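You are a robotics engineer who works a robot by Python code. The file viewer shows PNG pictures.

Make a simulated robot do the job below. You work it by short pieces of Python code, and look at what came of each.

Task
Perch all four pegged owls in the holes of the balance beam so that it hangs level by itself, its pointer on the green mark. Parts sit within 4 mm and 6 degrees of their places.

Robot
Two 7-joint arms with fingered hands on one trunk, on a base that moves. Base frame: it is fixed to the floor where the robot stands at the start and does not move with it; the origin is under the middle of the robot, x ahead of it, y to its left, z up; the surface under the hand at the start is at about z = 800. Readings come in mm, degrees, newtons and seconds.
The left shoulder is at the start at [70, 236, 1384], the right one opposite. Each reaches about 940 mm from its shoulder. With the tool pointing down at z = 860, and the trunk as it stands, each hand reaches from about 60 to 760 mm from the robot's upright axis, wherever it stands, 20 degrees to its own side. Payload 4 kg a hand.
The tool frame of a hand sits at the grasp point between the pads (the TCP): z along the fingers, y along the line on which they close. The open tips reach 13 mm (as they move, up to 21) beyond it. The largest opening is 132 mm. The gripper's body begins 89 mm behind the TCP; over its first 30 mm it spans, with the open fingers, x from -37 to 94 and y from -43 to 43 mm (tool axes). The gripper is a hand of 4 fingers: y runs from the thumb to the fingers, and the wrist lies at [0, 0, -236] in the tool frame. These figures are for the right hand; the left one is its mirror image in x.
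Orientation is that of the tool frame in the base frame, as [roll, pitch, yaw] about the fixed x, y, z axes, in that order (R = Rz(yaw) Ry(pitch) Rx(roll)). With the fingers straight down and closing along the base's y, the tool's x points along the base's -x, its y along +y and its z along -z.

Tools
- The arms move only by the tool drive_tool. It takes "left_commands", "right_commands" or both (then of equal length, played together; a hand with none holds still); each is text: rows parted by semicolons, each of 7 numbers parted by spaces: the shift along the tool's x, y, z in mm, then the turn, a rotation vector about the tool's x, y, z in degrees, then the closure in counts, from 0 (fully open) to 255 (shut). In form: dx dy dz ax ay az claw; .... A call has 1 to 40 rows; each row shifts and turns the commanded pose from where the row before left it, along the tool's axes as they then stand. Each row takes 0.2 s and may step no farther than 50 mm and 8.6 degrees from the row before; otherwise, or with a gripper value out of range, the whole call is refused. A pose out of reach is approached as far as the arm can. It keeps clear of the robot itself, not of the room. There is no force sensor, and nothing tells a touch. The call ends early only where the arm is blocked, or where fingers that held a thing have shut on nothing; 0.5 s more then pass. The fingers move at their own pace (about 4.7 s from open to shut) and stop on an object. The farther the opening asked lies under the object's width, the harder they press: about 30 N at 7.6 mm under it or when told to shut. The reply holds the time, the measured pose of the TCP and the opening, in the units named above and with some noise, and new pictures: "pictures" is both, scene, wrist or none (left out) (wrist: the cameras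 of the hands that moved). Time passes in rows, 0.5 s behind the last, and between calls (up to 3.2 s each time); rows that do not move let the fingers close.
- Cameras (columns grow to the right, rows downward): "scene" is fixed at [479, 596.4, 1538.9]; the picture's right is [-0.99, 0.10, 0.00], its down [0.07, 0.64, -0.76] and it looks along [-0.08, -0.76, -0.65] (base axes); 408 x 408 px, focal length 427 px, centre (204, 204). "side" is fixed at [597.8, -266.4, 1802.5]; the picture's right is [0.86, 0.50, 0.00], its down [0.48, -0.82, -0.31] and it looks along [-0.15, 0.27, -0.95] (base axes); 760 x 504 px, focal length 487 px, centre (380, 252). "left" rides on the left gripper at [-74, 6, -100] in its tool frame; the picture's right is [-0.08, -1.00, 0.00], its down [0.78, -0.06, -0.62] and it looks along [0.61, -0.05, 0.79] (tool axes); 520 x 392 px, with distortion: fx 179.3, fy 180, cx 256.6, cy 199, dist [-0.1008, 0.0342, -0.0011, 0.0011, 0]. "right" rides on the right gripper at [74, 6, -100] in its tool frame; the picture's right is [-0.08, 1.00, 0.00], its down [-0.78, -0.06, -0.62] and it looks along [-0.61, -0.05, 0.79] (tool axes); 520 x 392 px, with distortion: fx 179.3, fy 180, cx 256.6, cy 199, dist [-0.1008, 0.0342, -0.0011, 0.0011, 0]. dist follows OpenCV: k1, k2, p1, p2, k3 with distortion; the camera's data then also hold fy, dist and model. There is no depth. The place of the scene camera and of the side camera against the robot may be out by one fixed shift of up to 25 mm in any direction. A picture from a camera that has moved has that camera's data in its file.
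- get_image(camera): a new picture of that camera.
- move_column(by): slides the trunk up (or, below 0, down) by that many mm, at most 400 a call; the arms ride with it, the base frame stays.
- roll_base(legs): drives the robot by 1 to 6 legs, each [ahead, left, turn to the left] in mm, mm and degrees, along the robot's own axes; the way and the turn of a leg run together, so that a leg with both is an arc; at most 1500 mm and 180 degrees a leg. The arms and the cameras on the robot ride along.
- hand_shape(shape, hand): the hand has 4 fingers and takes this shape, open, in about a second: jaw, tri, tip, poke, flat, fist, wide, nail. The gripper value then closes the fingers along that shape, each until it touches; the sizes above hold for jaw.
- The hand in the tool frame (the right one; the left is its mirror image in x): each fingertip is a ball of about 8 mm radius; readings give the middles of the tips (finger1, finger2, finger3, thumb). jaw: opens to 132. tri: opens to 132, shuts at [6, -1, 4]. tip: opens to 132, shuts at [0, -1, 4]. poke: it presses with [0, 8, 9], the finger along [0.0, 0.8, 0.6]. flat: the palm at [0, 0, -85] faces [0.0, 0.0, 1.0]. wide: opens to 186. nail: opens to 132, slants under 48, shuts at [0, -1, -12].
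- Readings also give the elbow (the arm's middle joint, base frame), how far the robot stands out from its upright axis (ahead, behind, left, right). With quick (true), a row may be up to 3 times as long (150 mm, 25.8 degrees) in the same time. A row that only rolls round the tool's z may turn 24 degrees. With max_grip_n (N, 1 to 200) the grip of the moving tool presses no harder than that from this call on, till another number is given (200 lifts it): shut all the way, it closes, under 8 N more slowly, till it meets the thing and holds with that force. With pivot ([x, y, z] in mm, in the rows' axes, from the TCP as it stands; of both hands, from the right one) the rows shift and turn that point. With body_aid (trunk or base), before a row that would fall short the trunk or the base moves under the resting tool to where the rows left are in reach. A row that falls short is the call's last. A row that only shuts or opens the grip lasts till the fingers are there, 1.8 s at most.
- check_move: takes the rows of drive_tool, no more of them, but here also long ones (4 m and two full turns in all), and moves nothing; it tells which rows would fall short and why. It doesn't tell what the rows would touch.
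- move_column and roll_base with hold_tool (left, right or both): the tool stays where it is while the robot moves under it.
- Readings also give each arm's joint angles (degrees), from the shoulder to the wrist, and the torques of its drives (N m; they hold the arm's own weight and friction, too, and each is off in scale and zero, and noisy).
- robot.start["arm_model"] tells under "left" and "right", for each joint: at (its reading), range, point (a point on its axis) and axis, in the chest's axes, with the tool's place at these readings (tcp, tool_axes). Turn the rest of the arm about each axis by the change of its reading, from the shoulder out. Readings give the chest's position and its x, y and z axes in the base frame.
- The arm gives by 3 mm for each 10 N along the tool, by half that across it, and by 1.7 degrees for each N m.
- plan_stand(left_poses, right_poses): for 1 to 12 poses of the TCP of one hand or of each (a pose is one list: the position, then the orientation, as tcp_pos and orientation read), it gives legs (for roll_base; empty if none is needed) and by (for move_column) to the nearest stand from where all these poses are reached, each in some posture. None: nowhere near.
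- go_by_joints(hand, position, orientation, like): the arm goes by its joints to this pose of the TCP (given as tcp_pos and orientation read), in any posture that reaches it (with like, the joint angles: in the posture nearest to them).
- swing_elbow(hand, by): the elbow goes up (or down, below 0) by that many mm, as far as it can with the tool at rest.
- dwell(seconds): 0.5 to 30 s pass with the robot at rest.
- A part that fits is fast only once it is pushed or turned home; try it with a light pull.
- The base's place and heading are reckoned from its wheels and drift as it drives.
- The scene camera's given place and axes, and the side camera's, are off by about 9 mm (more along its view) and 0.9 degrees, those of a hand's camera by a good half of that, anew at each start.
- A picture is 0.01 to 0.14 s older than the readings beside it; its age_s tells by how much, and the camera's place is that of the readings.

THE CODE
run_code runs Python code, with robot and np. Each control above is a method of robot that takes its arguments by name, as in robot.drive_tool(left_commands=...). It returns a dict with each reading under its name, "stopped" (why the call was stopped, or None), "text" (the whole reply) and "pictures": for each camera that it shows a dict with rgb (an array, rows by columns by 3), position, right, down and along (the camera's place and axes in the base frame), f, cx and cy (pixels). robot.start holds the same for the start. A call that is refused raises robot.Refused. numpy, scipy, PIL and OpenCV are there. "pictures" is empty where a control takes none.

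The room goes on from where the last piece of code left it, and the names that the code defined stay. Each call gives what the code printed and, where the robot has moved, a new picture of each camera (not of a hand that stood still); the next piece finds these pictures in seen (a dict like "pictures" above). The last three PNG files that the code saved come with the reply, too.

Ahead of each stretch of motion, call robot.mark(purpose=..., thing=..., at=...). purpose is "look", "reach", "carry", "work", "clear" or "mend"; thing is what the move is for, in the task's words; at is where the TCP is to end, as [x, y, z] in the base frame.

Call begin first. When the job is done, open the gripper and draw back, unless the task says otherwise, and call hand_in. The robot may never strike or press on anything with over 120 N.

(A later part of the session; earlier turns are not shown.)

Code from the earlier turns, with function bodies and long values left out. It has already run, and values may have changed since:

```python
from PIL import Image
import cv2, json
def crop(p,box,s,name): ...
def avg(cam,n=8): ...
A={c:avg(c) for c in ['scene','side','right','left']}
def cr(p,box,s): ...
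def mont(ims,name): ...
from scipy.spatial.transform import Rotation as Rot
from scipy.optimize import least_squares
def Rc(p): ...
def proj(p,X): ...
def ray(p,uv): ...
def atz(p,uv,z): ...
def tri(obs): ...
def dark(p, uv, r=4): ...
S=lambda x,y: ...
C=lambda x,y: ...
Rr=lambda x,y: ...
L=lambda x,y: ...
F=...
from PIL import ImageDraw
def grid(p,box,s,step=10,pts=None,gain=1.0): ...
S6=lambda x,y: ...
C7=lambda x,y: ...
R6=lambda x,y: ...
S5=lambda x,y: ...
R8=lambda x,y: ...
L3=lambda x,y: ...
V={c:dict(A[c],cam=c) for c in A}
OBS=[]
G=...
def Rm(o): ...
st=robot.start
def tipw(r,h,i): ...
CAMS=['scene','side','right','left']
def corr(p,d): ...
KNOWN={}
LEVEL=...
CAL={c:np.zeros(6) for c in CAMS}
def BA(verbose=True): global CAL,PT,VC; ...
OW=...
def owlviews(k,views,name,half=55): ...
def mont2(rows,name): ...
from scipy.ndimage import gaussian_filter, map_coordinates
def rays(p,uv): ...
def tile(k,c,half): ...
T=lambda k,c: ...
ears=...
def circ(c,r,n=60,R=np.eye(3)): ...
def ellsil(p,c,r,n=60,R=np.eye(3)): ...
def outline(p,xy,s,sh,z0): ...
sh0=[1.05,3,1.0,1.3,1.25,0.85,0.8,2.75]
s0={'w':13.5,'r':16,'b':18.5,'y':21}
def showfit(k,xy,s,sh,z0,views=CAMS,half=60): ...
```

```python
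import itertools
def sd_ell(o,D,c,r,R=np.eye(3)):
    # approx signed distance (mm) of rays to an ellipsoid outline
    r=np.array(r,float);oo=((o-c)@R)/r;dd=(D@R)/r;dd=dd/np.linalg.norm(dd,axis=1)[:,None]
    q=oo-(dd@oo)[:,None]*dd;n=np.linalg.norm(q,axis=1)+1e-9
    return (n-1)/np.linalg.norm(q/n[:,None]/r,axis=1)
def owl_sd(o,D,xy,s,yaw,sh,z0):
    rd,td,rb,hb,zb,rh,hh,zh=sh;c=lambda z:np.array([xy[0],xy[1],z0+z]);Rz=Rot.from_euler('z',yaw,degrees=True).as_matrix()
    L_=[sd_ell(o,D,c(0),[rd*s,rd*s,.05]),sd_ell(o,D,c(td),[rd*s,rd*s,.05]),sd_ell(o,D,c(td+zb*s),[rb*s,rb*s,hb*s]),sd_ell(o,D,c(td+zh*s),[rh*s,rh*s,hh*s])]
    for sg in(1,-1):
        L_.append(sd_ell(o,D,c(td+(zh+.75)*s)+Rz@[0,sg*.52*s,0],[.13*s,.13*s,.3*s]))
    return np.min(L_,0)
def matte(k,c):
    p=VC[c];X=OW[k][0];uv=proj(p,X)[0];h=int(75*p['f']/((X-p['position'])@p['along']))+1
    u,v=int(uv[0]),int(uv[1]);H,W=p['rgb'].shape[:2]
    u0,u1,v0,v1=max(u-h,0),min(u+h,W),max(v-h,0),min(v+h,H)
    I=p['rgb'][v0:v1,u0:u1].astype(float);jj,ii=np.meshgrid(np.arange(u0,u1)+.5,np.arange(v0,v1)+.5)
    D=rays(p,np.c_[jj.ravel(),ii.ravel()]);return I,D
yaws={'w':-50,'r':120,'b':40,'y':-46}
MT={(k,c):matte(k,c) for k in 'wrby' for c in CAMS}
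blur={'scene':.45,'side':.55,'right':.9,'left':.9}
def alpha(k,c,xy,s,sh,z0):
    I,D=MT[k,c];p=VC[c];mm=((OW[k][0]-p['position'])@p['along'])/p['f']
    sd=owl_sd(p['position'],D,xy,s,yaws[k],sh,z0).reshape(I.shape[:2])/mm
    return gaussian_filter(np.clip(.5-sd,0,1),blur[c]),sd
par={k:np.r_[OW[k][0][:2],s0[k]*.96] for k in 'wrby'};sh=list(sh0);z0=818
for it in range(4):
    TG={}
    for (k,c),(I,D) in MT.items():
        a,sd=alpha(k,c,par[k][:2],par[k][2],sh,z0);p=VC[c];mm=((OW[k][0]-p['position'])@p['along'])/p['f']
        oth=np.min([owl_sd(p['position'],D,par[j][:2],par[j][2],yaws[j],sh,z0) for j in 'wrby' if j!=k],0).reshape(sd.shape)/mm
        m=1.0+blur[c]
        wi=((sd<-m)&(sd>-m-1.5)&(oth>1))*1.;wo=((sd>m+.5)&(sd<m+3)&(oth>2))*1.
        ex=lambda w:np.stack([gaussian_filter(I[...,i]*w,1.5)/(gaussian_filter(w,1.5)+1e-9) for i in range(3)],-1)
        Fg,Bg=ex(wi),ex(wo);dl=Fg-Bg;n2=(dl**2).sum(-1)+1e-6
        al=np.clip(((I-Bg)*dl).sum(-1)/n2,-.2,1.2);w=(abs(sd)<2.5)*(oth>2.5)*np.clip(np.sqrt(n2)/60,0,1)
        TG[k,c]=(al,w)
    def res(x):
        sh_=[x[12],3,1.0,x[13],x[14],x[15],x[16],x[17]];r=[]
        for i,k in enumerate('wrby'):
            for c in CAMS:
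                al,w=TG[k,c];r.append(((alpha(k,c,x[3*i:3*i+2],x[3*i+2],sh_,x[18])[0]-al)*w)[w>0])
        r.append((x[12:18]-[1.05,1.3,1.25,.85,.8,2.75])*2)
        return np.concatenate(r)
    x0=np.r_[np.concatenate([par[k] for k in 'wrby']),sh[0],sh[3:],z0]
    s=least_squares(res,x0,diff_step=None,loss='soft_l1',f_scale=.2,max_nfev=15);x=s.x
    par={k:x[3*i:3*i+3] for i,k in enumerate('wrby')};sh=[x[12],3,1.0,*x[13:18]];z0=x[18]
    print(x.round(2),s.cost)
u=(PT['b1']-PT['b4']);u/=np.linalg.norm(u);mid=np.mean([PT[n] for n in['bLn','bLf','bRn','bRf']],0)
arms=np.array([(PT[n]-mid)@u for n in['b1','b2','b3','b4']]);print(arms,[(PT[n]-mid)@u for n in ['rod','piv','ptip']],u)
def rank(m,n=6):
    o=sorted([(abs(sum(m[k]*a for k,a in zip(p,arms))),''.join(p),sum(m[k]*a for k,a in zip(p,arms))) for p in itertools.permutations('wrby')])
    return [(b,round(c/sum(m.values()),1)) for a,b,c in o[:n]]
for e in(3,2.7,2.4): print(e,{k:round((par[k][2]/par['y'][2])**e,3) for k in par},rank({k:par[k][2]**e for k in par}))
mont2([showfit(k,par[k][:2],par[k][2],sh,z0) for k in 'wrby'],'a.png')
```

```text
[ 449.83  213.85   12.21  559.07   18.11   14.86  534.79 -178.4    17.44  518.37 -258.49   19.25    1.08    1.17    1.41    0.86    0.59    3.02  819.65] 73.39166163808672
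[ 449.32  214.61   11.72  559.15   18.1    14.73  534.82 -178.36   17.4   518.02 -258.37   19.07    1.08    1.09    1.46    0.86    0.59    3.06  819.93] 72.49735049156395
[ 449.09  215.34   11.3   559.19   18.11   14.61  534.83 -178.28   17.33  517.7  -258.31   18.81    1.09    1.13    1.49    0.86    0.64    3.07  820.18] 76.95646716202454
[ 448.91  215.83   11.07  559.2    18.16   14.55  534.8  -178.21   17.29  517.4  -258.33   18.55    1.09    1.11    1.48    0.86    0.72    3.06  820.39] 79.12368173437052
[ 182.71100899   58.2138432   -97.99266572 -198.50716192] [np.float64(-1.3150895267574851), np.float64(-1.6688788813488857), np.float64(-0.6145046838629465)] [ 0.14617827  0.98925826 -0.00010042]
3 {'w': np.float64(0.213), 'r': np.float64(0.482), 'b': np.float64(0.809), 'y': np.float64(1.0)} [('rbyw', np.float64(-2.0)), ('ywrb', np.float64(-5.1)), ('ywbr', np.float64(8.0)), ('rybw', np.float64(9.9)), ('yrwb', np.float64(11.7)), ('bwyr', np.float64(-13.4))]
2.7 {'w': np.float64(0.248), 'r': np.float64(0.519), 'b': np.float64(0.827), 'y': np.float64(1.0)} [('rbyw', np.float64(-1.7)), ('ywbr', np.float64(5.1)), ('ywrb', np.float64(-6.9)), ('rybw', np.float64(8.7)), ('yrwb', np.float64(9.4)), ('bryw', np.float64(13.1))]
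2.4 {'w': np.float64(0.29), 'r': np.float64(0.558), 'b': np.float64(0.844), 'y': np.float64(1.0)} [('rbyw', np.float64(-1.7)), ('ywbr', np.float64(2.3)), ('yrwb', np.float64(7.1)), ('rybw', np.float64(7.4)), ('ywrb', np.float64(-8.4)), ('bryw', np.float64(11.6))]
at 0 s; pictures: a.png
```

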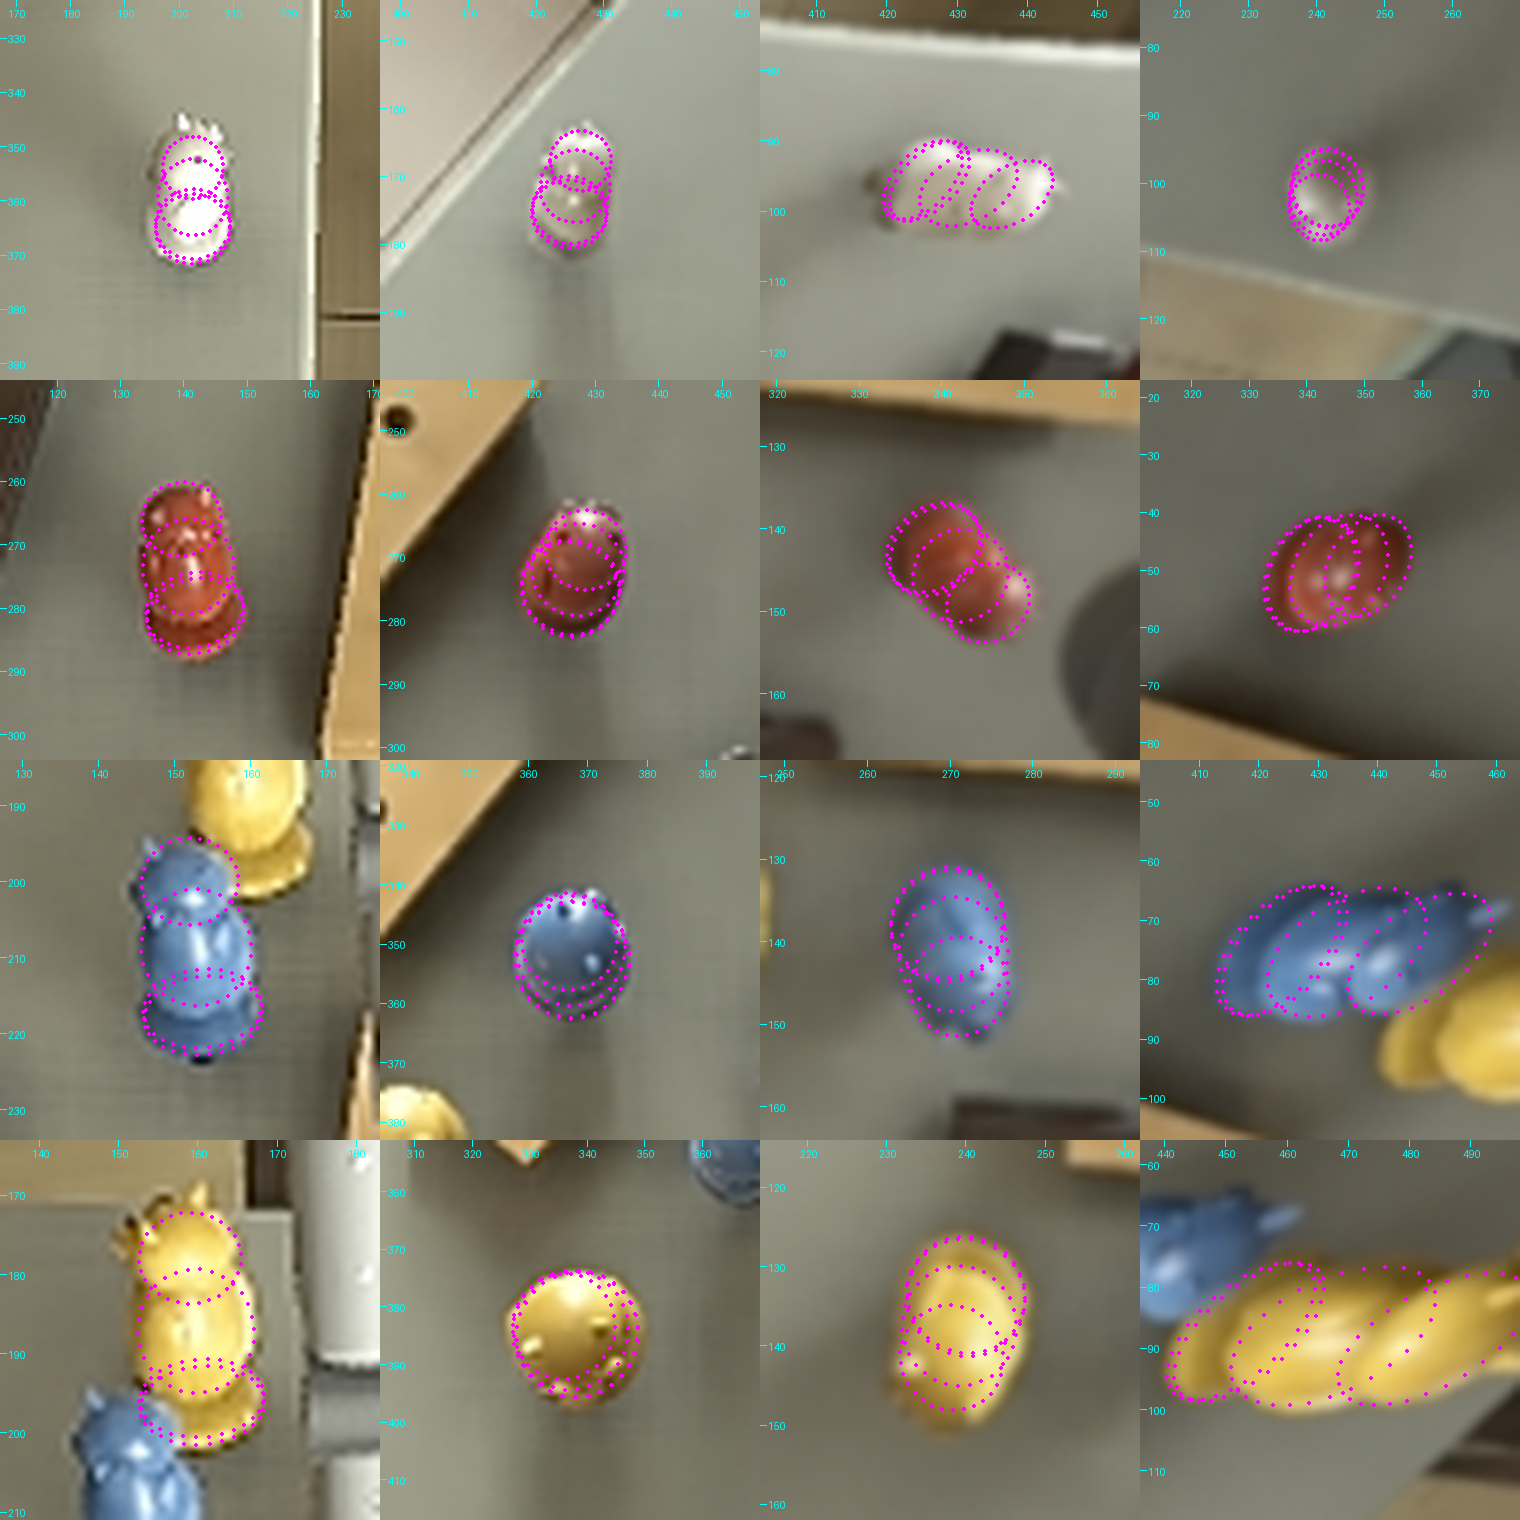

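```python
for h,nm in(('right','a.png'),('left','b.png')):
    p=corr(A[h],CAL[h])
    pts=np.concatenate([proj(p,ellsil(p,tipw(st,h,i),[8,8,8],40)) for i in range(4)])
    mont([grid(A[h],(70,130,190,300),6,10,pts=pts,gain=1.8),grid(A[h],(325,130,445,300),6,10,pts=pts,gain=1.8)],nm)
```

```text
at 0 s; pictures: a.png, b.png
```

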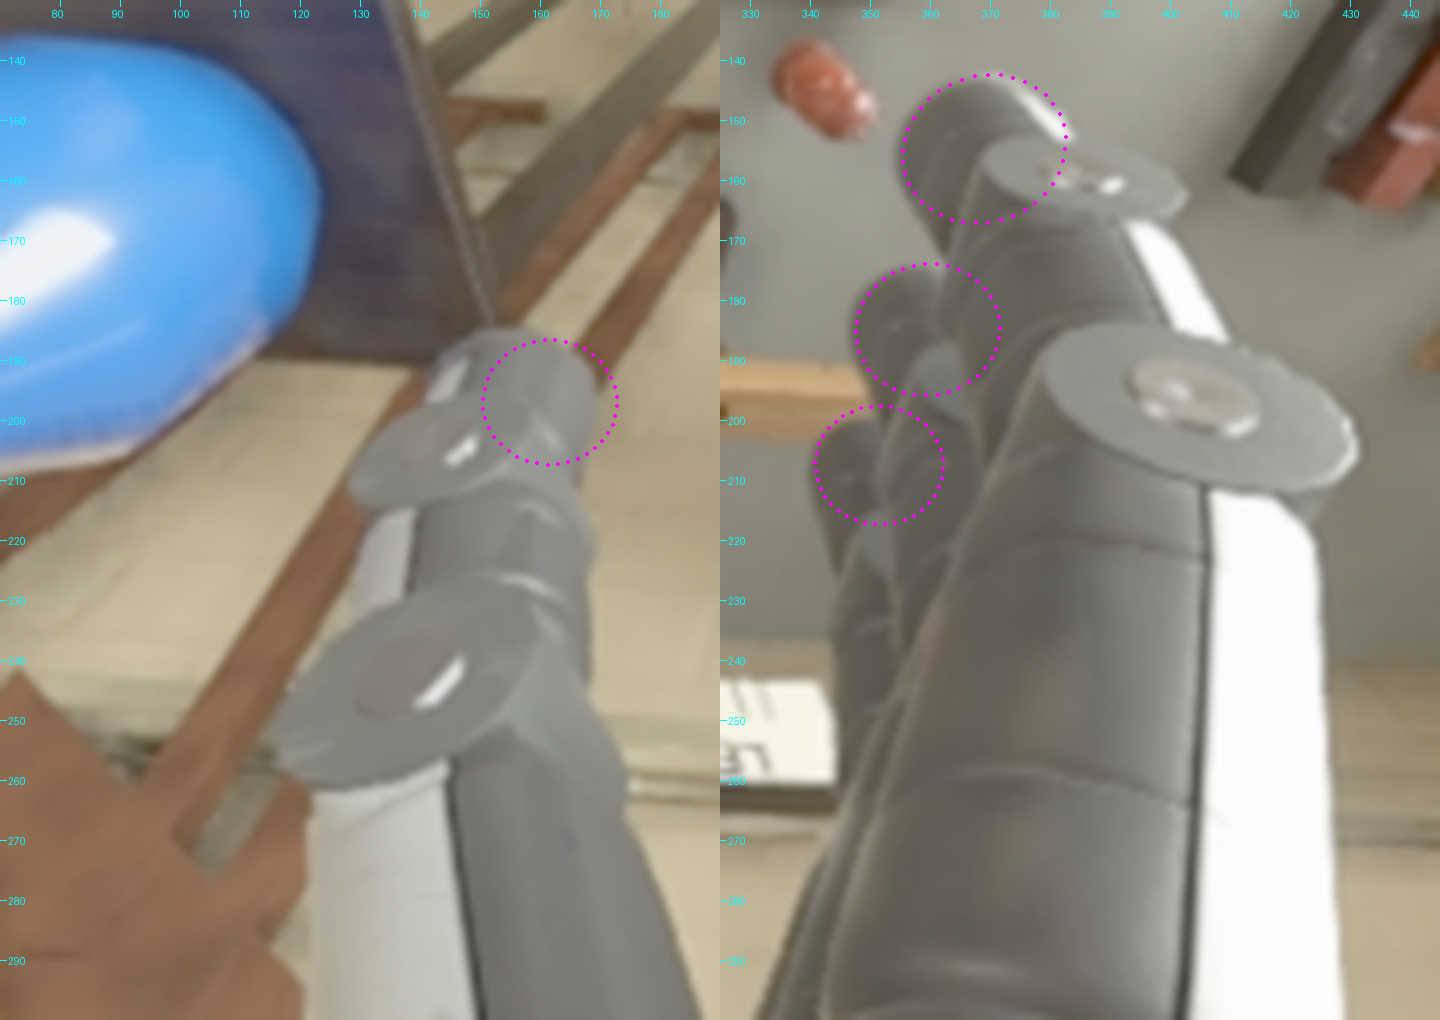

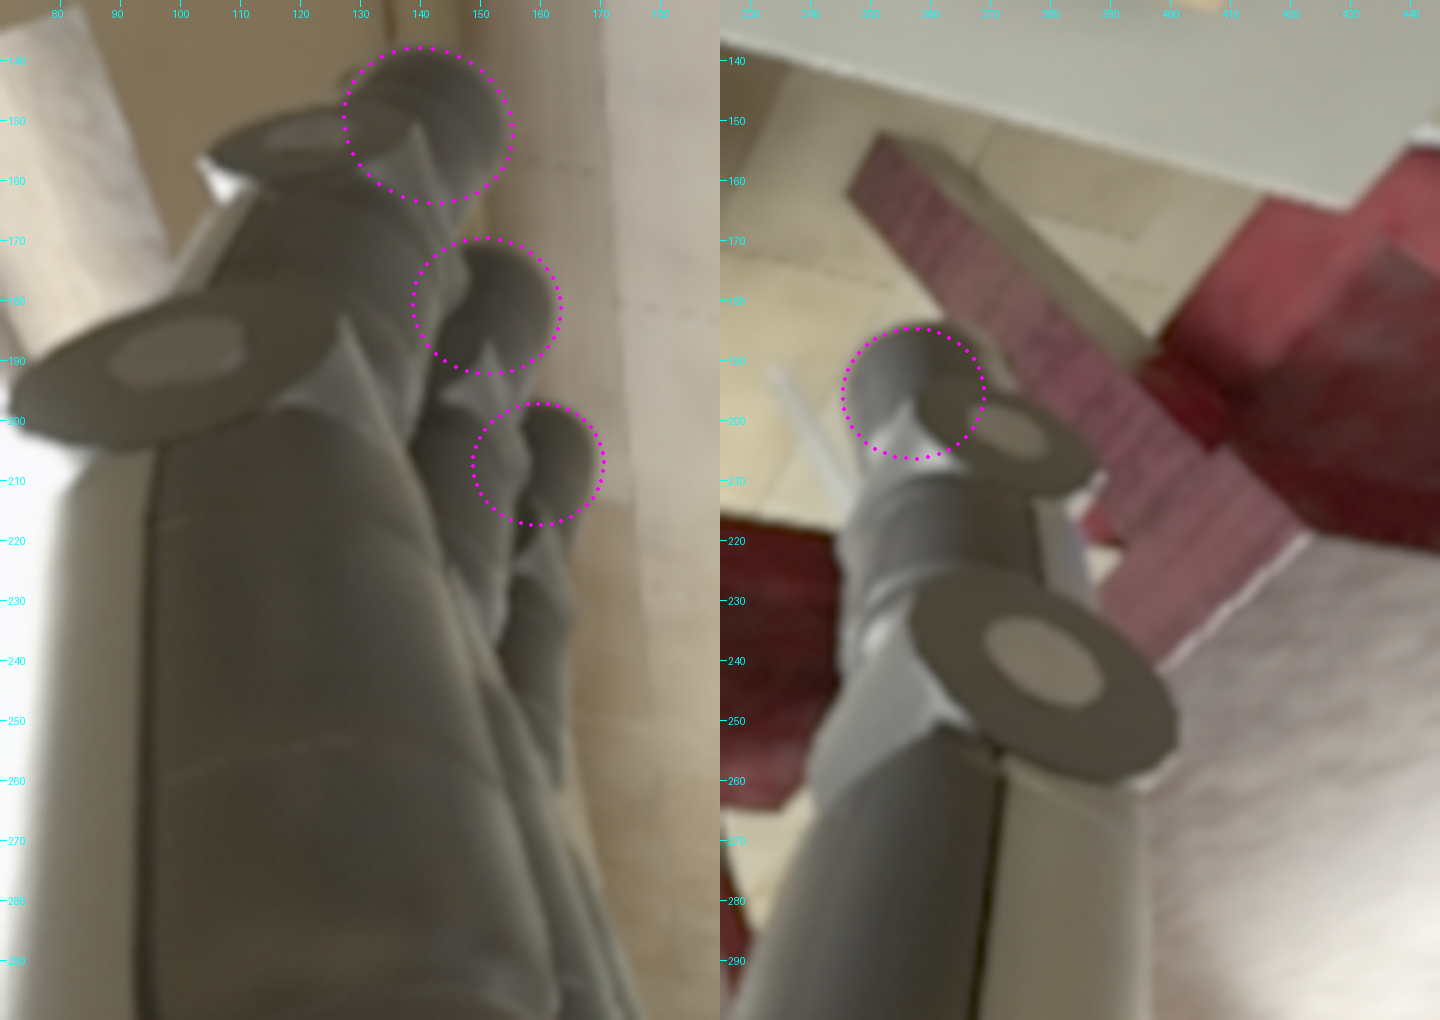

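```python
from scipy.spatial.transform import Slerp
def Rt(psi,al):
    a,b=np.radians([psi,al]);f=np.array([np.cos(a),np.sin(a),0]);y=np.array([-np.sin(a),np.cos(a),0]);z=f*np.sin(b)-np.array([0,0,1])*np.cos(b)
    return np.c_[np.cross(y,z),y,z]
def RtL(psi,al): return Rt(psi,al)@np.diag([-1,-1,1.])
CMD={h:[np.array(st[h+'_tcp_pos'],float),Rm(st[h+'_orientation']),0] for h in('left','right')}
LAST=st;LOG=[]
cnt=lambda w:int(round(np.clip(255*(1-w/132),0,255)))
def path(p0,R0,vias,R1,vmax=42,wmax=7.5,rad=40,rot=(0,1),nmin=2):
    P_=[np.array(p0,float)]+[np.array(v,float) for v in vias];Q=[P_[0]]
    for i in range(1,len(P_)-1):
        a,b,c=P_[i-1:i+2];la,lc=np.linalg.norm(a-b),np.linalg.norm(c-b)
        A_=b+(a-b)/la*min(rad,la/2);C_=b+(c-b)/lc*min(rad,lc/2)
        Q+=[(1-t)**2*A_+2*t*(1-t)*b+t*t*C_ for t in np.linspace(0,1,15)]
    Q=np.array(Q+[P_[-1]]);sl=np.r_[0,np.cumsum(np.linalg.norm(np.diff(Q,axis=0),axis=1)+1e-9)]
    rv=Rot.from_matrix(R0.T@R1).as_rotvec()
    for n in range(nmin,200):
        k=np.arange(n)+.5;v=np.minimum(1,np.minimum(k+.3,n-k+.3)/2.5);s=np.cumsum(v)/v.sum()
        ps=np.stack([np.interp(s*sl[-1],sl,Q[:,j]) for j in range(3)],1)
        sr=np.clip((s-rot[0])/(rot[1]-rot[0]),0,1)
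        if np.diff(np.r_[0,s]).max()*sl[-1]<=vmax and np.diff(np.r_[0,sr]).max()*np.degrees(np.linalg.norm(rv))<=wmax: break
    return [(p,R0@Rot.from_rotvec(rv*t).as_matrix()) for p,t in zip(ps,sr)]
def rows(p,R,poses,cl):
    out=[];cl=[cl]*len(poses) if np.isscalar(cl) else cl
    for (q,S_),c in zip(poses,cl):
        d=R.T@(q-p);w=np.degrees(Rot.from_matrix(R.T@S_).as_rotvec());out.append(' '.join('%.3f'%x for x in np.r_[d,w])+' %d'%c);p,R=q,S_
    return '; '.join(out)
def report(r,h):
    e=np.array(r[h+'_tcp_pos'])-CMD[h][0];w=np.degrees(Rot.from_matrix(Rm(r[h+'_orientation'])@CMD[h][1].T).as_rotvec())
    print('t',r['clock'],'stop',r['stopped'],h,r[h+'_tcp_pos'],'err',e.round(1),w.round(2),'w',r[h+'_width'],'\n tips',r[h+'_fingertips'],'\n q',r[h+'_joint angles'],'tq',r[h+'_joint torques'],'elbow',r[h+'_elbow'],'chest',r['chest position'])
def run(h,poses,cl=None,**kw):
    global LAST
    if cl is None: cl=CMD[h][2]
    r=robot.drive_tool(**{h+'_commands':rows(CMD[h][0],CMD[h][1],poses,cl)},**kw)
    CMD[h]=[poses[-1][0],poses[-1][1],cl if np.isscalar(cl) else cl[-1]];LAST=r;LOG.append(r);report(r,h);return r
def chk(h,poses):
    r=robot.check_move(**{h+'_commands':rows(CMD[h][0],CMD[h][1],poses,100)});print(r['text'])
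g=np.array([519,-259,849.]);R=Rt(0,35)
Rb=Rt(-8.4,35)
chk('right',[(g-110*R[:,2],R),(g,R),(g+[0,0,150],R),(PT['b3']+[0,0,70],Rb),(PT['b3']+[0,0,28],Rb),(PT['b3']+[-80,0,100],Rb),
 (np.array([420,180,940.]),Rt(45,35)),(np.array([450,213,838.]),Rt(45,35)),(np.array([450,213,938.]),Rt(45,35)),(PT['b4']+[0,0,30],Rb),(np.array([559,18,841.]),Rt(20,35)),(PT['b2']+[0,0,40],Rb),(PT['b1']+[0,0,70],Rt(15,35))])
```

```text
right hand would fall short: row 1, 2, 3, 4, 5, 6, 7, 8, 9, 10, 11, 12, 13 (row 1: joint 1, 2 at its end (1 is at the shoulder); short by 19.0 mm and 2.0 degrees; another posture of the arm reaches the last pose; with body_aid the robot looks for a place from which the rows are in reach)
right fingertips at the last pose, as now bent (base frame): [[658.0, 151.0, 981.0], [676.0, 156.0, 994.0], [694.0, 161.0, 1007.0], [714.0, 12.0, 995.0]]
at 0 s; pictures: scene, side
```

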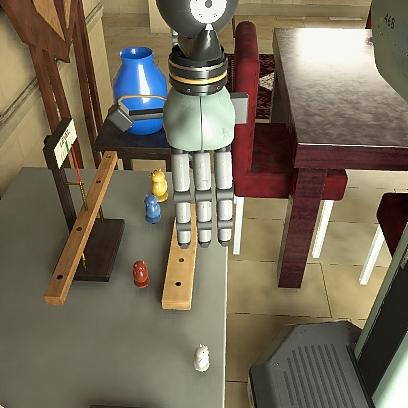

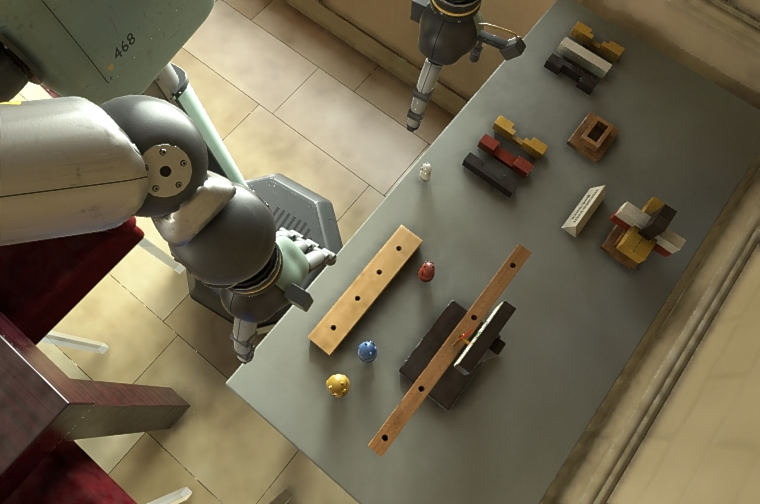

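```python
AM=robot.start['arm_model']
def fk(h,q,chest=None):
    m=AM[h];R=np.eye(3);t=np.zeros(3);pts=[]
    for i in range(7):
        a=np.array(m['axis'][i]);a=a/np.linalg.norm(a);p=np.array(m['point'][i]);pts.append(R@p+t)
        Q=Rot.from_rotvec(a*np.radians(q[i]-m['at'][i])).as_matrix();t=t+R@(p-Q@p);R=R@Q
    Cp=np.array(st['chest position'] if chest is None else chest);CR=np.array(st['chest axes']).T
    return Cp+CR@(R@np.array(m['tcp'])+t),CR@R@np.array(m['tool_axes']).T,Cp+np.array(pts)@CR.T
print(fk('right',AM['right']['at'])[:2])
def ik(h,p,R,q0,wc=0.02,chest=None):
    rg=np.array(AM[h]['range']);mid_=rg.mean(1);hw=(rg[:,1]-rg[:,0])/2
    def f(q):
        a,B,_=fk(h,q,chest);return np.r_[a-p,300*Rot.from_matrix(B@R.T).as_rotvec(),3*((q-mid_)/hw)**3]
    s=least_squares(f,np.clip(q0,rg[:,0]+1,rg[:,1]-1),bounds=(rg[:,0],rg[:,1]),max_nfev=200)
    return s.x,np.linalg.norm(s.fun[:6]),(hw-abs(s.x-mid_)).min()
rng=np.random.default_rng(0)
def allik(h,p,R,n=14):
    rg=np.array(AM[h]['range']);o=[]
    for i in range(n):
        q,e,m=ik(h,p,R,rng.uniform(rg[:,0],rg[:,1]))
        if e<1 and not any(abs(q-a).max()<12 for a in o): o.append(q);print('  ',q.round(0),round(m),fk(h,q)[2][3].round(0))
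    return o
o=allik('right',g-110*R[:,2],R)
seq=[(g,R),(PT['b3']+[0,0,28],Rb),(np.array([450,213,838.]),Rt(45,35)),(PT['b4']+[0,0,0],Rb),(np.array([559,18,841.]),Rt(20,35)),(PT['b2']+[0,0,30],Rb),(PT['b1']+[0,0,30],Rt(15,35))]
for p_,R_ in seq: print(p_.round(0)); allik('right',p_,R_,6)
```

```text
(array([ 435.44128, -206.6    , 1208.7208 ]), array([[-1.00001568,  0.00010096,  0.0017    ],
       [ 0.0001    ,  1.        ,  0.0003    ],
       [-0.0017    ,  0.00029968, -1.00001568]]))
   [ 18.  65. -52. 129. -36. -59.  17.] 15 [ 141. -540. 1232.]
[ 519. -259.  849.]
   [ 14.  53. -51. 108. -18. -52.  -8.] 36 [ 147. -496. 1167.]
[ 652. -193.  955.]
   [ 23.  21. -25.  96. -41. -75. -14.] 40 [ 227. -350. 1095.]
   [ 63.  38. -81.  93. -57. -50.  45.] 27 [ 334. -425. 1258.]
[450. 213. 838.]
   [ 31.   3. -77.  81. -18. -55. -34.] 26 [ 257. -221. 1091.]
[ 638. -292.  927.]
   [ 45.  50. -62.  95. -46. -48.  21.] 38 [ 254. -482. 1221.]
[559.  18. 841.]
   [ 31.  21. -67.  89. -19. -57. -21.] 44 [ 255. -330. 1104.]
[675. -38. 957.]
   [ 41.  11. -49.  80. -41. -77.   5.] 34 [ 314. -277. 1139.]
[693.  85. 957.]
   [ 55.   3. -65.  64. -44. -54.   2.] 26 [ 364. -225. 1197.]
at 0 s; pictures: none, as the robot has not moved
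```

```python
R=Rt(-8.4,35);pre=g-150*R[:,2];print(pre)
q1,e,m=ik('right',pre,R,[18,65,-52,129,-36,-59,17]);print(q1.round(0),e,m)
q0=np.array(AM['right']['at'])
for t in np.linspace(0,1,11):
    a,B,J=fk('right',q0+(q1-q0)*t);print(a.round(0),B[:,2].round(2),J[3].round(0))
print(tri([(VC['scene'],(245,22)),(VC['side'],(20,300))]), atz(VC['side'],(135,225),1000),atz(VC['scene'],(245,28),1000))
```

```text
[ 433.8865051  -246.43153256  971.87280664]
[  74.   56. -107.  135.  -68.  -62.   80.] 0.15672925935622029 8.568017977149111
[ 435. -207. 1209.] [ 0.  0. -1.] [ 247. -410. 1630.]
[ 462. -309. 1216.] [ 0.16 -0.04 -0.99] [ 191. -460. 1623.]
[ 460. -396. 1206.] [ 0.26 -0.08 -0.96] [ 140. -503. 1597.]
[ 442. -454. 1174.] [ 0.31 -0.11 -0.94] [ 101. -539. 1554.]
[ 422. -475. 1125.] [ 0.33 -0.11 -0.94] [  79. -564. 1500.]
[ 410. -463. 1071.] [ 0.34 -0.1  -0.94] [  76. -579. 1443.]
[ 406. -426. 1023.] [ 0.34 -0.08 -0.94] [  93. -583. 1388.]
[ 409. -373.  988.] [ 0.36 -0.06 -0.93] [ 127. -577. 1345.]
[ 415. -320.  969.] [ 0.4  -0.06 -0.92] [ 173. -561. 1316.]
[ 423. -275.  964.] [ 0.47 -0.07 -0.88] [ 226. -537. 1307.]
[ 434. -246.  972.] [ 0.57 -0.08 -0.82] [ 278. -507. 1317.]
(array([ 265.85638635, -349.78092027, 1253.67307029]), [53.0, 53.0]) [  90.5247084  -207.69357629 1000.        ] [ 190.1243659  -986.92254121 1000.        ]
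at 0 s; pictures: none, as the robot has not moved
```

```python
pre=g-130*R[:,2]
eul=lambda R:[float(x) for x in Rot.from_matrix(R).as_euler('xyz',degrees=True)]
robot.mark(purpose='reach',thing='yellow owl',at=[float(x) for x in g])
r=robot.go_by_joints(hand='right',position=[float(x) for x in pre],orientation=eul(R),like=[20,64,-53,131,-38,-60,18])
CMD['right']=[pre,R,0];LAST=r;report(r,'right')
NV=0
def view(cam,name,n=8):
    V[name]=dict(avg(cam,n),cam=cam,rd=LAST);V[name].pop('all');VC[name]=corr(V[name],CAL[cam]);return VC[name]
p=view('right','R1');grid(p,(0,0,520,392),3,20,pts=proj(p,[PT[n] for n in PT if (PT[n]-p['position'])@p['along']>30])).save('a.png')
```

```text
t 6.7 stop None right [445.3, -248.2, 954.8] err [ 0.1 -0.1 -0.7] [ 0.01  0.1  -0.3 ] w 131.9 
 tips [[23.0, 74.5, 5.3], [-0.3, 74.1, 4.5], [-22.7, 74.0, 5.1], [-0.5, -75.4, 4.9]] 
 q [24.6, 55.9, -50.6, 131.8, -72.6, -68.5, 54.1] tq [12.09, 5.82, 6.88, 4.53, 0.58, -0.55, 0.05] elbow [175.6, -508.2, 1197.3] chest [4.6, 0.1, 1384.5]
at 7 s; pictures: scene, right, side, a.png
```

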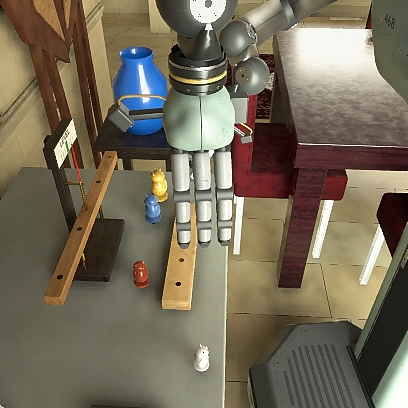

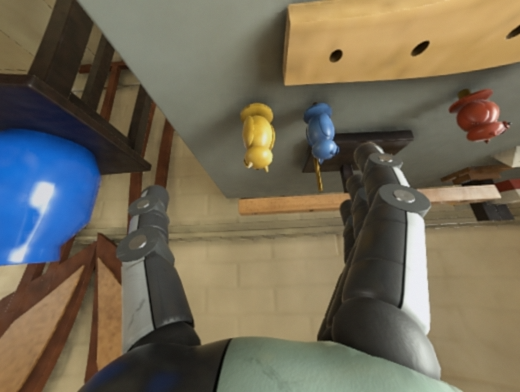

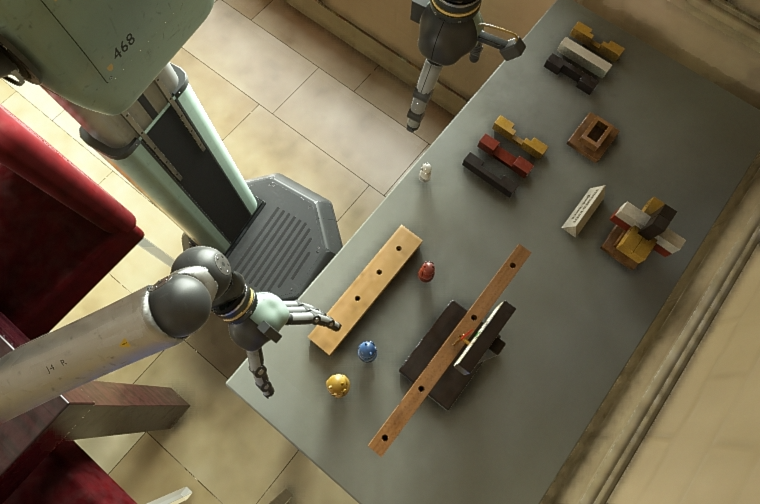

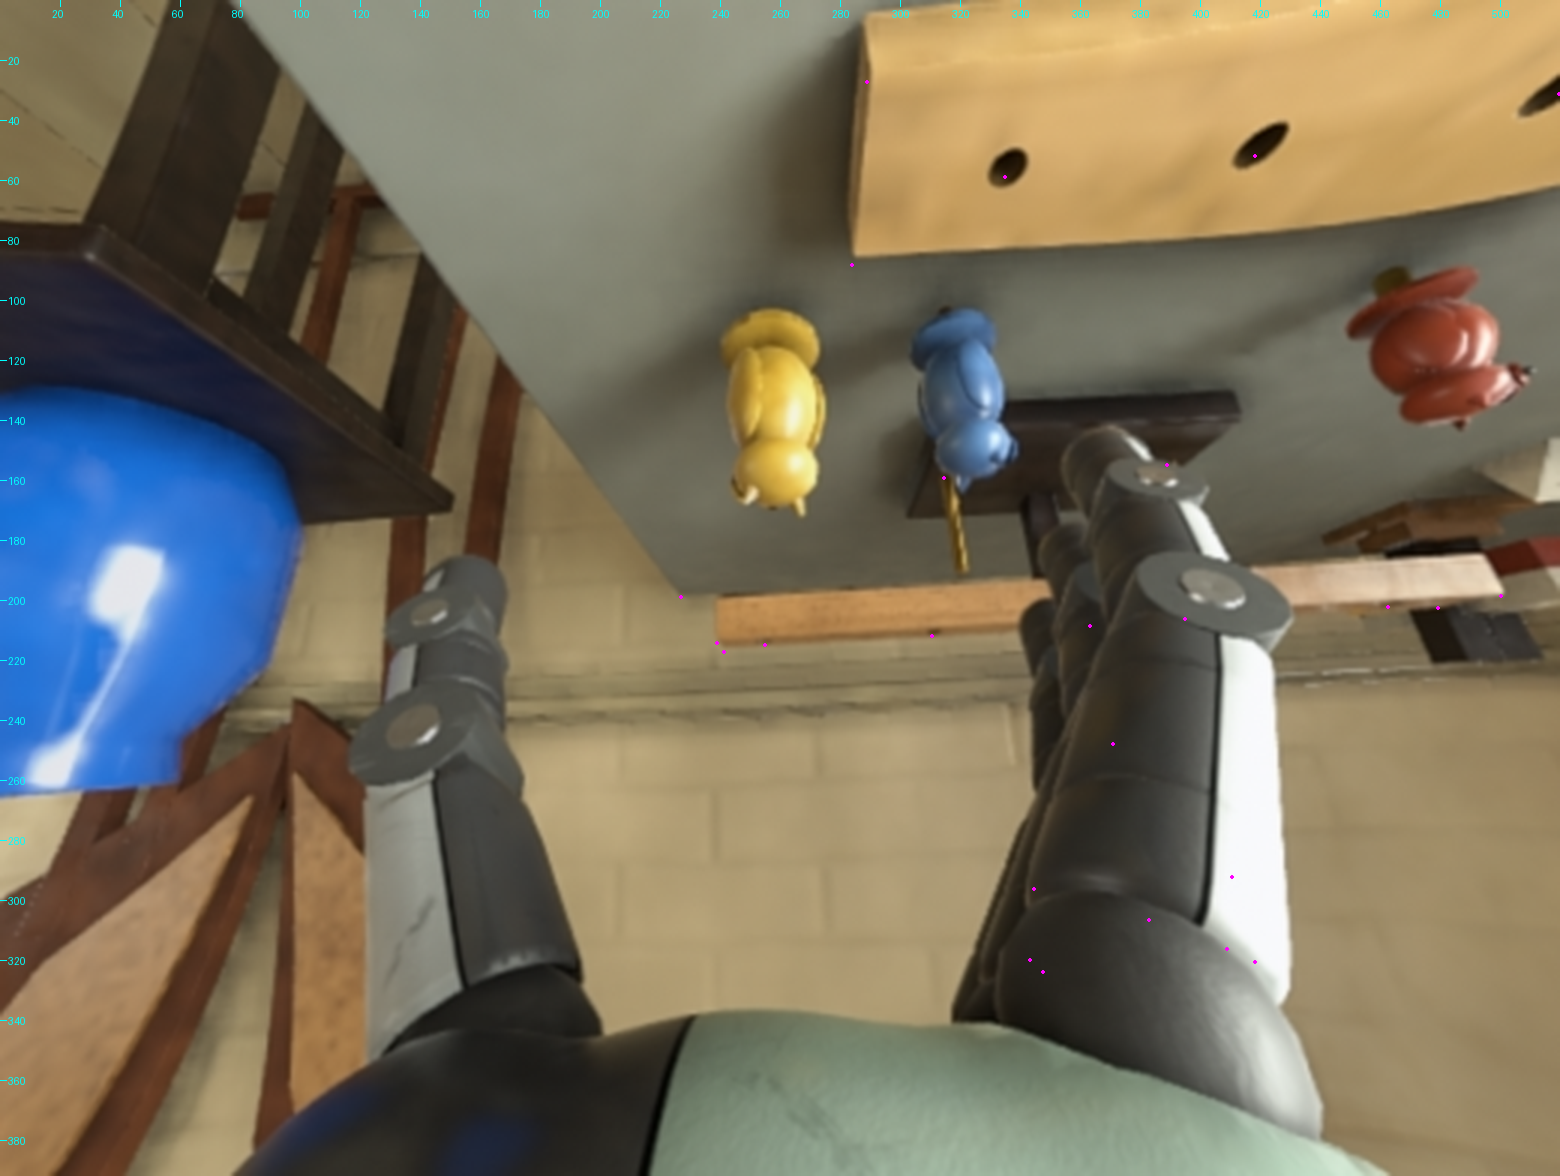

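```python
def blob(p,uv,rx,ry,ch=0):
    g=np.array(p['rgb'],float)[:,:,ch];u,v=int(uv[0]),int(uv[1]);H,W=g.shape
    ii,jj=np.mgrid[max(v-ry,0):min(v+ry+1,H),max(u-rx,0):min(u+rx+1,W)];G=g[ii,jj]
    bg=np.median(np.r_[G[0],G[-1],G[:,0],G[:,-1]]);w=np.clip((bg*.9-G)/(bg*.4),0,1)
    return ((w*(jj+.5)).sum()/w.sum(),(w*(ii+.5)).sum()/w.sum())
p=V['R1']
OBS+=[('r4','R1',blob(p,(336,55),10,10),.3),('r3','R1',blob(p,(420,48),13,11),.3),('kRf','R1',(284.6,85.6),.6),('tf','R1',(226.7,198),.7),('b3','R1',(312,210.3),.7),('bRn','R1',(238.8,213),1.0),('bLn','R1',(501,198.3),1.0),('stopR','R1',(315.3,157.5),1.5)]
# fingertips as seen by the hand cameras (ball centres)
for i,uv in enumerate([(368.8,154.8),(358.7,185.3),(350.6,208.8)]):
    KNOWN['rt%d'%i]=(tipw(st,'right',i),0.4);OBS.append(('rt%d'%i,'right',uv,1.2))
KNOWN['rt3']=(tipw(st,'right',3),0.4);OBS.append(('rt3','right',(158,196),2.0))
for i,uv in enumerate([(140.5,151.5),(150.5,182),(158.5,207.8),(358,195.5)]): OBS.append(('lt%d'%i,'left',uv,1.2 if i<3 else 2.0))
BA()
def virt(p,X,half,size=500,up=np.array([0,0,1.]),pts=None,gain=1.3):
    # upright virtual pinhole view centred on X; half = mm to each side
    o=np.array(p['position']);a=X-o;d=np.linalg.norm(a);a=a/d;rr=np.cross(a,up);rr/=np.linalg.norm(rr);dn=np.cross(a,rr)
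    q=dict(position=o,right=rr,down=dn,along=a,f=size/2*d/half,cx=size/2,cy=size/2)
    jj,ii=np.meshgrid(np.arange(size)+.5,np.arange(size)+.5)
    uv=proj(p,o+rays(q,np.c_[jj.ravel(),ii.ravel()])*100).reshape(size,size,2).astype(np.float32)-.5
    q['rgb']=np.clip(cv2.remap(np.array(p['rgb'],np.float32),uv[...,0],uv[...,1],cv2.INTER_LANCZOS4),0,255);return q
def vshow(q,P3=None,gain=1.3,uv=None):
    im=Image.fromarray((255*(q['rgb']/255)**(1/gain)).astype(np.uint8));d=ImageDraw.Draw(im)
    if P3 is not None: uv=proj(q,P3)
    if uv is not None:
        for u_,v_ in uv: d.ellipse([u_-1,v_-1,u_+1,v_+1],fill=(255,0,255))
    return im
VQ={k:virt(VC['R1'],OW[k][0],55,660) for k in 'ybr'}
mont([vshow(VQ[k]).crop((110,0,550,660)) for k in 'ybr'],'a.png')
```

```text
cost 31.119720761164196 146
scene [-1.85 17.53  8.93 -0.09 -0.56 -0.72] [1.87 1.6  2.5  0.12 0.15 0.21]
side [ 6.08 -3.46 17.58 -0.33  0.53 -0.17] [2.94 2.68 2.1  0.17 0.19 0.15]
right [-0.35 -0.46  0.05  0.04  0.25 -0.26] [0.81 0.71 0.96 0.16 0.13 0.15]
left [ 2.34  0.58  1.39  0.01 -0.28  0.04] [1.1  0.88 1.15 0.22 0.17 0.17]
b1 [693.   86.2 925.3] [1.1 1.1 1.1] [('side', 0.1), ('scene', 0.1)]
b2 [674.8 -36.7 925.2] [1.1 1.  1.1] [('side', 0.0), ('scene', 0.1), ('right', 0.1)]
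b3 [ 652.5 -190.9  925. ] [1.2 1.  1.1] [('side', 0.2), ('scene', 0.1), ('right', 0.1), ('R1', 1.0)]
b4 [ 637.9 -290.3  925.2] [1.3 1.1 1.2] [('side', 0.1), ('scene', 0.2), ('right', 0.0)]
bLf [712.4 126.4 925.2] [1.3 1.4 1.2] [('side', 0.1), ('scene', 0.2)]
bLn [686.  129.8 925.2] [1.2 1.3 1.2] [('side', 0.4), ('scene', 0.1), ('R1', 0.6)]
bRf [ 647.7 -318.8  925.1] [1.5 1.4 1.2] [('side', 0.1), ('scene', 0.3), ('right', 0.6)]
bRn [ 619.6 -314.7  925.1] [1.5 1.4 1.2] [('side', 0.1), ('scene', 0.2), ('R1', 0.2)]
kLf [517.7  79.8 826.3] [1.2 1.1 1.2] [('side', 0.4), ('right', 0.2), ('left', 0.8), ('scene', 0.5)]
kLn [461.9  88.1 826.3] [1.3 1.1 1.2] [('side', 0.5), ('right', 0.2), ('left', 1.3), ('scene', 1.6)]
kRf [ 474.4 -218.1  826.2] [1.3 1.  1.2] [('side', 0.1), ('right', 0.2), ('left', 0.3), ('R1', 0.1)]
kRn [ 418.8 -210.4  826.2] [1.5 1.2 1.2] [('side', 0.8), ('right', 1.3), ('left', 0.2)]
lt0 [ 472.7  256.4 1170.2] [0.6 0.6 0.6] [('scene', 0.5), ('left', 0.2)]
lt1 [ 449.9  256.2 1170.3] [0.6 0.6 0.6] [('scene', 0.4), ('left', 0.2)]
lt2 [ 425.8  256.4 1170.6] [0.6 0.6 0.6] [('scene', 0.7), ('left', 0.3)]
lt3 [ 449.5  106.1 1171.7] [0.6 0.6 0.7] [('side', 0.4), ('left', 1.0)]
piv [667.2 -96.  995. ] [1.3 1.3 1.8] [('side', 0.4), ('scene', 0.5)]
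ptip [ 667.1  -94.9 1086.8] [1.2 1.2 1.5] [('side', 0.4), ('scene', 0.3)]
r1 [483.5  38.6 826.3] [1.1 0.8 1.1] [('side', 0.2), ('scene', 0.1), ('right', 0.1), ('left', 0.2)]
r2 [474.  -25.9 826.4] [1.1 0.8 1.1] [('side', 0.1), ('scene', 0.2), ('right', 0.1), ('left', 0.1)]
r3 [463.8 -95.  826.3] [1.1 0.8 1.1] [('side', 0.1), ('right', 0.2), ('left', 0.1), ('R1', 0.0)]
r4 [ 452.9 -169.3  826.2] [1.1 0.8 1.2] [('side', 0.1), ('right', 0.2), ('left', 0.2), ('R1', 0.0)]
rd1 [517.8 372.6 828.1] [1.6 2.1 2.9] [('side', 0.4), ('right', 0.4), ('left', 0.2)]
rod [667.  -95.6 925.1] [1.3 1.2 1.2] [('side', 1.4), ('scene', 0.7), ('right', 0.3)]
rt0 [ 416.4 -132.  1201. ] [0.4 0.4 0.4] [('right', 0.2)]
rt1 [ 439.7 -132.4 1201.7] [0.4 0.4 0.4] [('right', 0.3)]
rt2 [ 462.1 -132.5 1201.1] [0.4 0.4 0.4] [('right', 0.7)]
rt3 [ 440.1 -281.9 1201.3] [0.4 0.4 0.4] [('right', 1.3)]
sBL [ 703.9  -43.2 1111.7] [1.2 1.4 1.2] [('side', 0.1), ('scene', 0.2)]
sBR [ 687.5 -154.1 1111.6] [1.4 1.3 1.2] [('side', 0.3), ('scene', 0.5)]
sFL [ 685.   -40.7 1111.6] [1.2 1.3 1.2] [('side', 0.2), ('scene', 0.2)]
sFLb [ 684.4  -41.1 1070.2] [1.4 1.4 1.4] [('scene', 0.2), ('right', 0.3)]
sFR [ 669.3 -151.6 1111.4] [1.3 1.2 1.2] [('side', 0.3), ('scene', 0.8), ('right', 0.3)]
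sFRb [ 668.3 -150.8 1069.8] [1.3 1.2 1.4] [('side', 0.1), ('scene', 0.0), ('right', 0.2)]
stopL [678.1 -19.9 819.6] [1.7 1.7 1.9] [('scene', 0.2), ('right', 0.3)]
stopR [ 657.1 -169.1  819.7] [1.8 1.7 1.9] [('scene', 0.1), ('right', 0.2), ('R1', 0.6)]
tc [ 324.2 -364.6  796.1] [1.8 1.6 2.5] [('side', 0.5), ('right', 0.3), ('left', 0.7)]
tf [ 916.  -451.5  795.9] [3.2 3.  2.5] [('scene', 0.4), ('right', 0.3), ('R1', 0.3)]
y1 [525.8 432.6 828. ] [1.7 2.4 2.9] [('side', 0.3), ('right', 0.2), ('left', 0.2)]
y2 [653.  413.6 828. ] [2.  2.7 2.9] [('side', 0.2), ('right', 0.2)]
at 7 s; pictures: a.png
```

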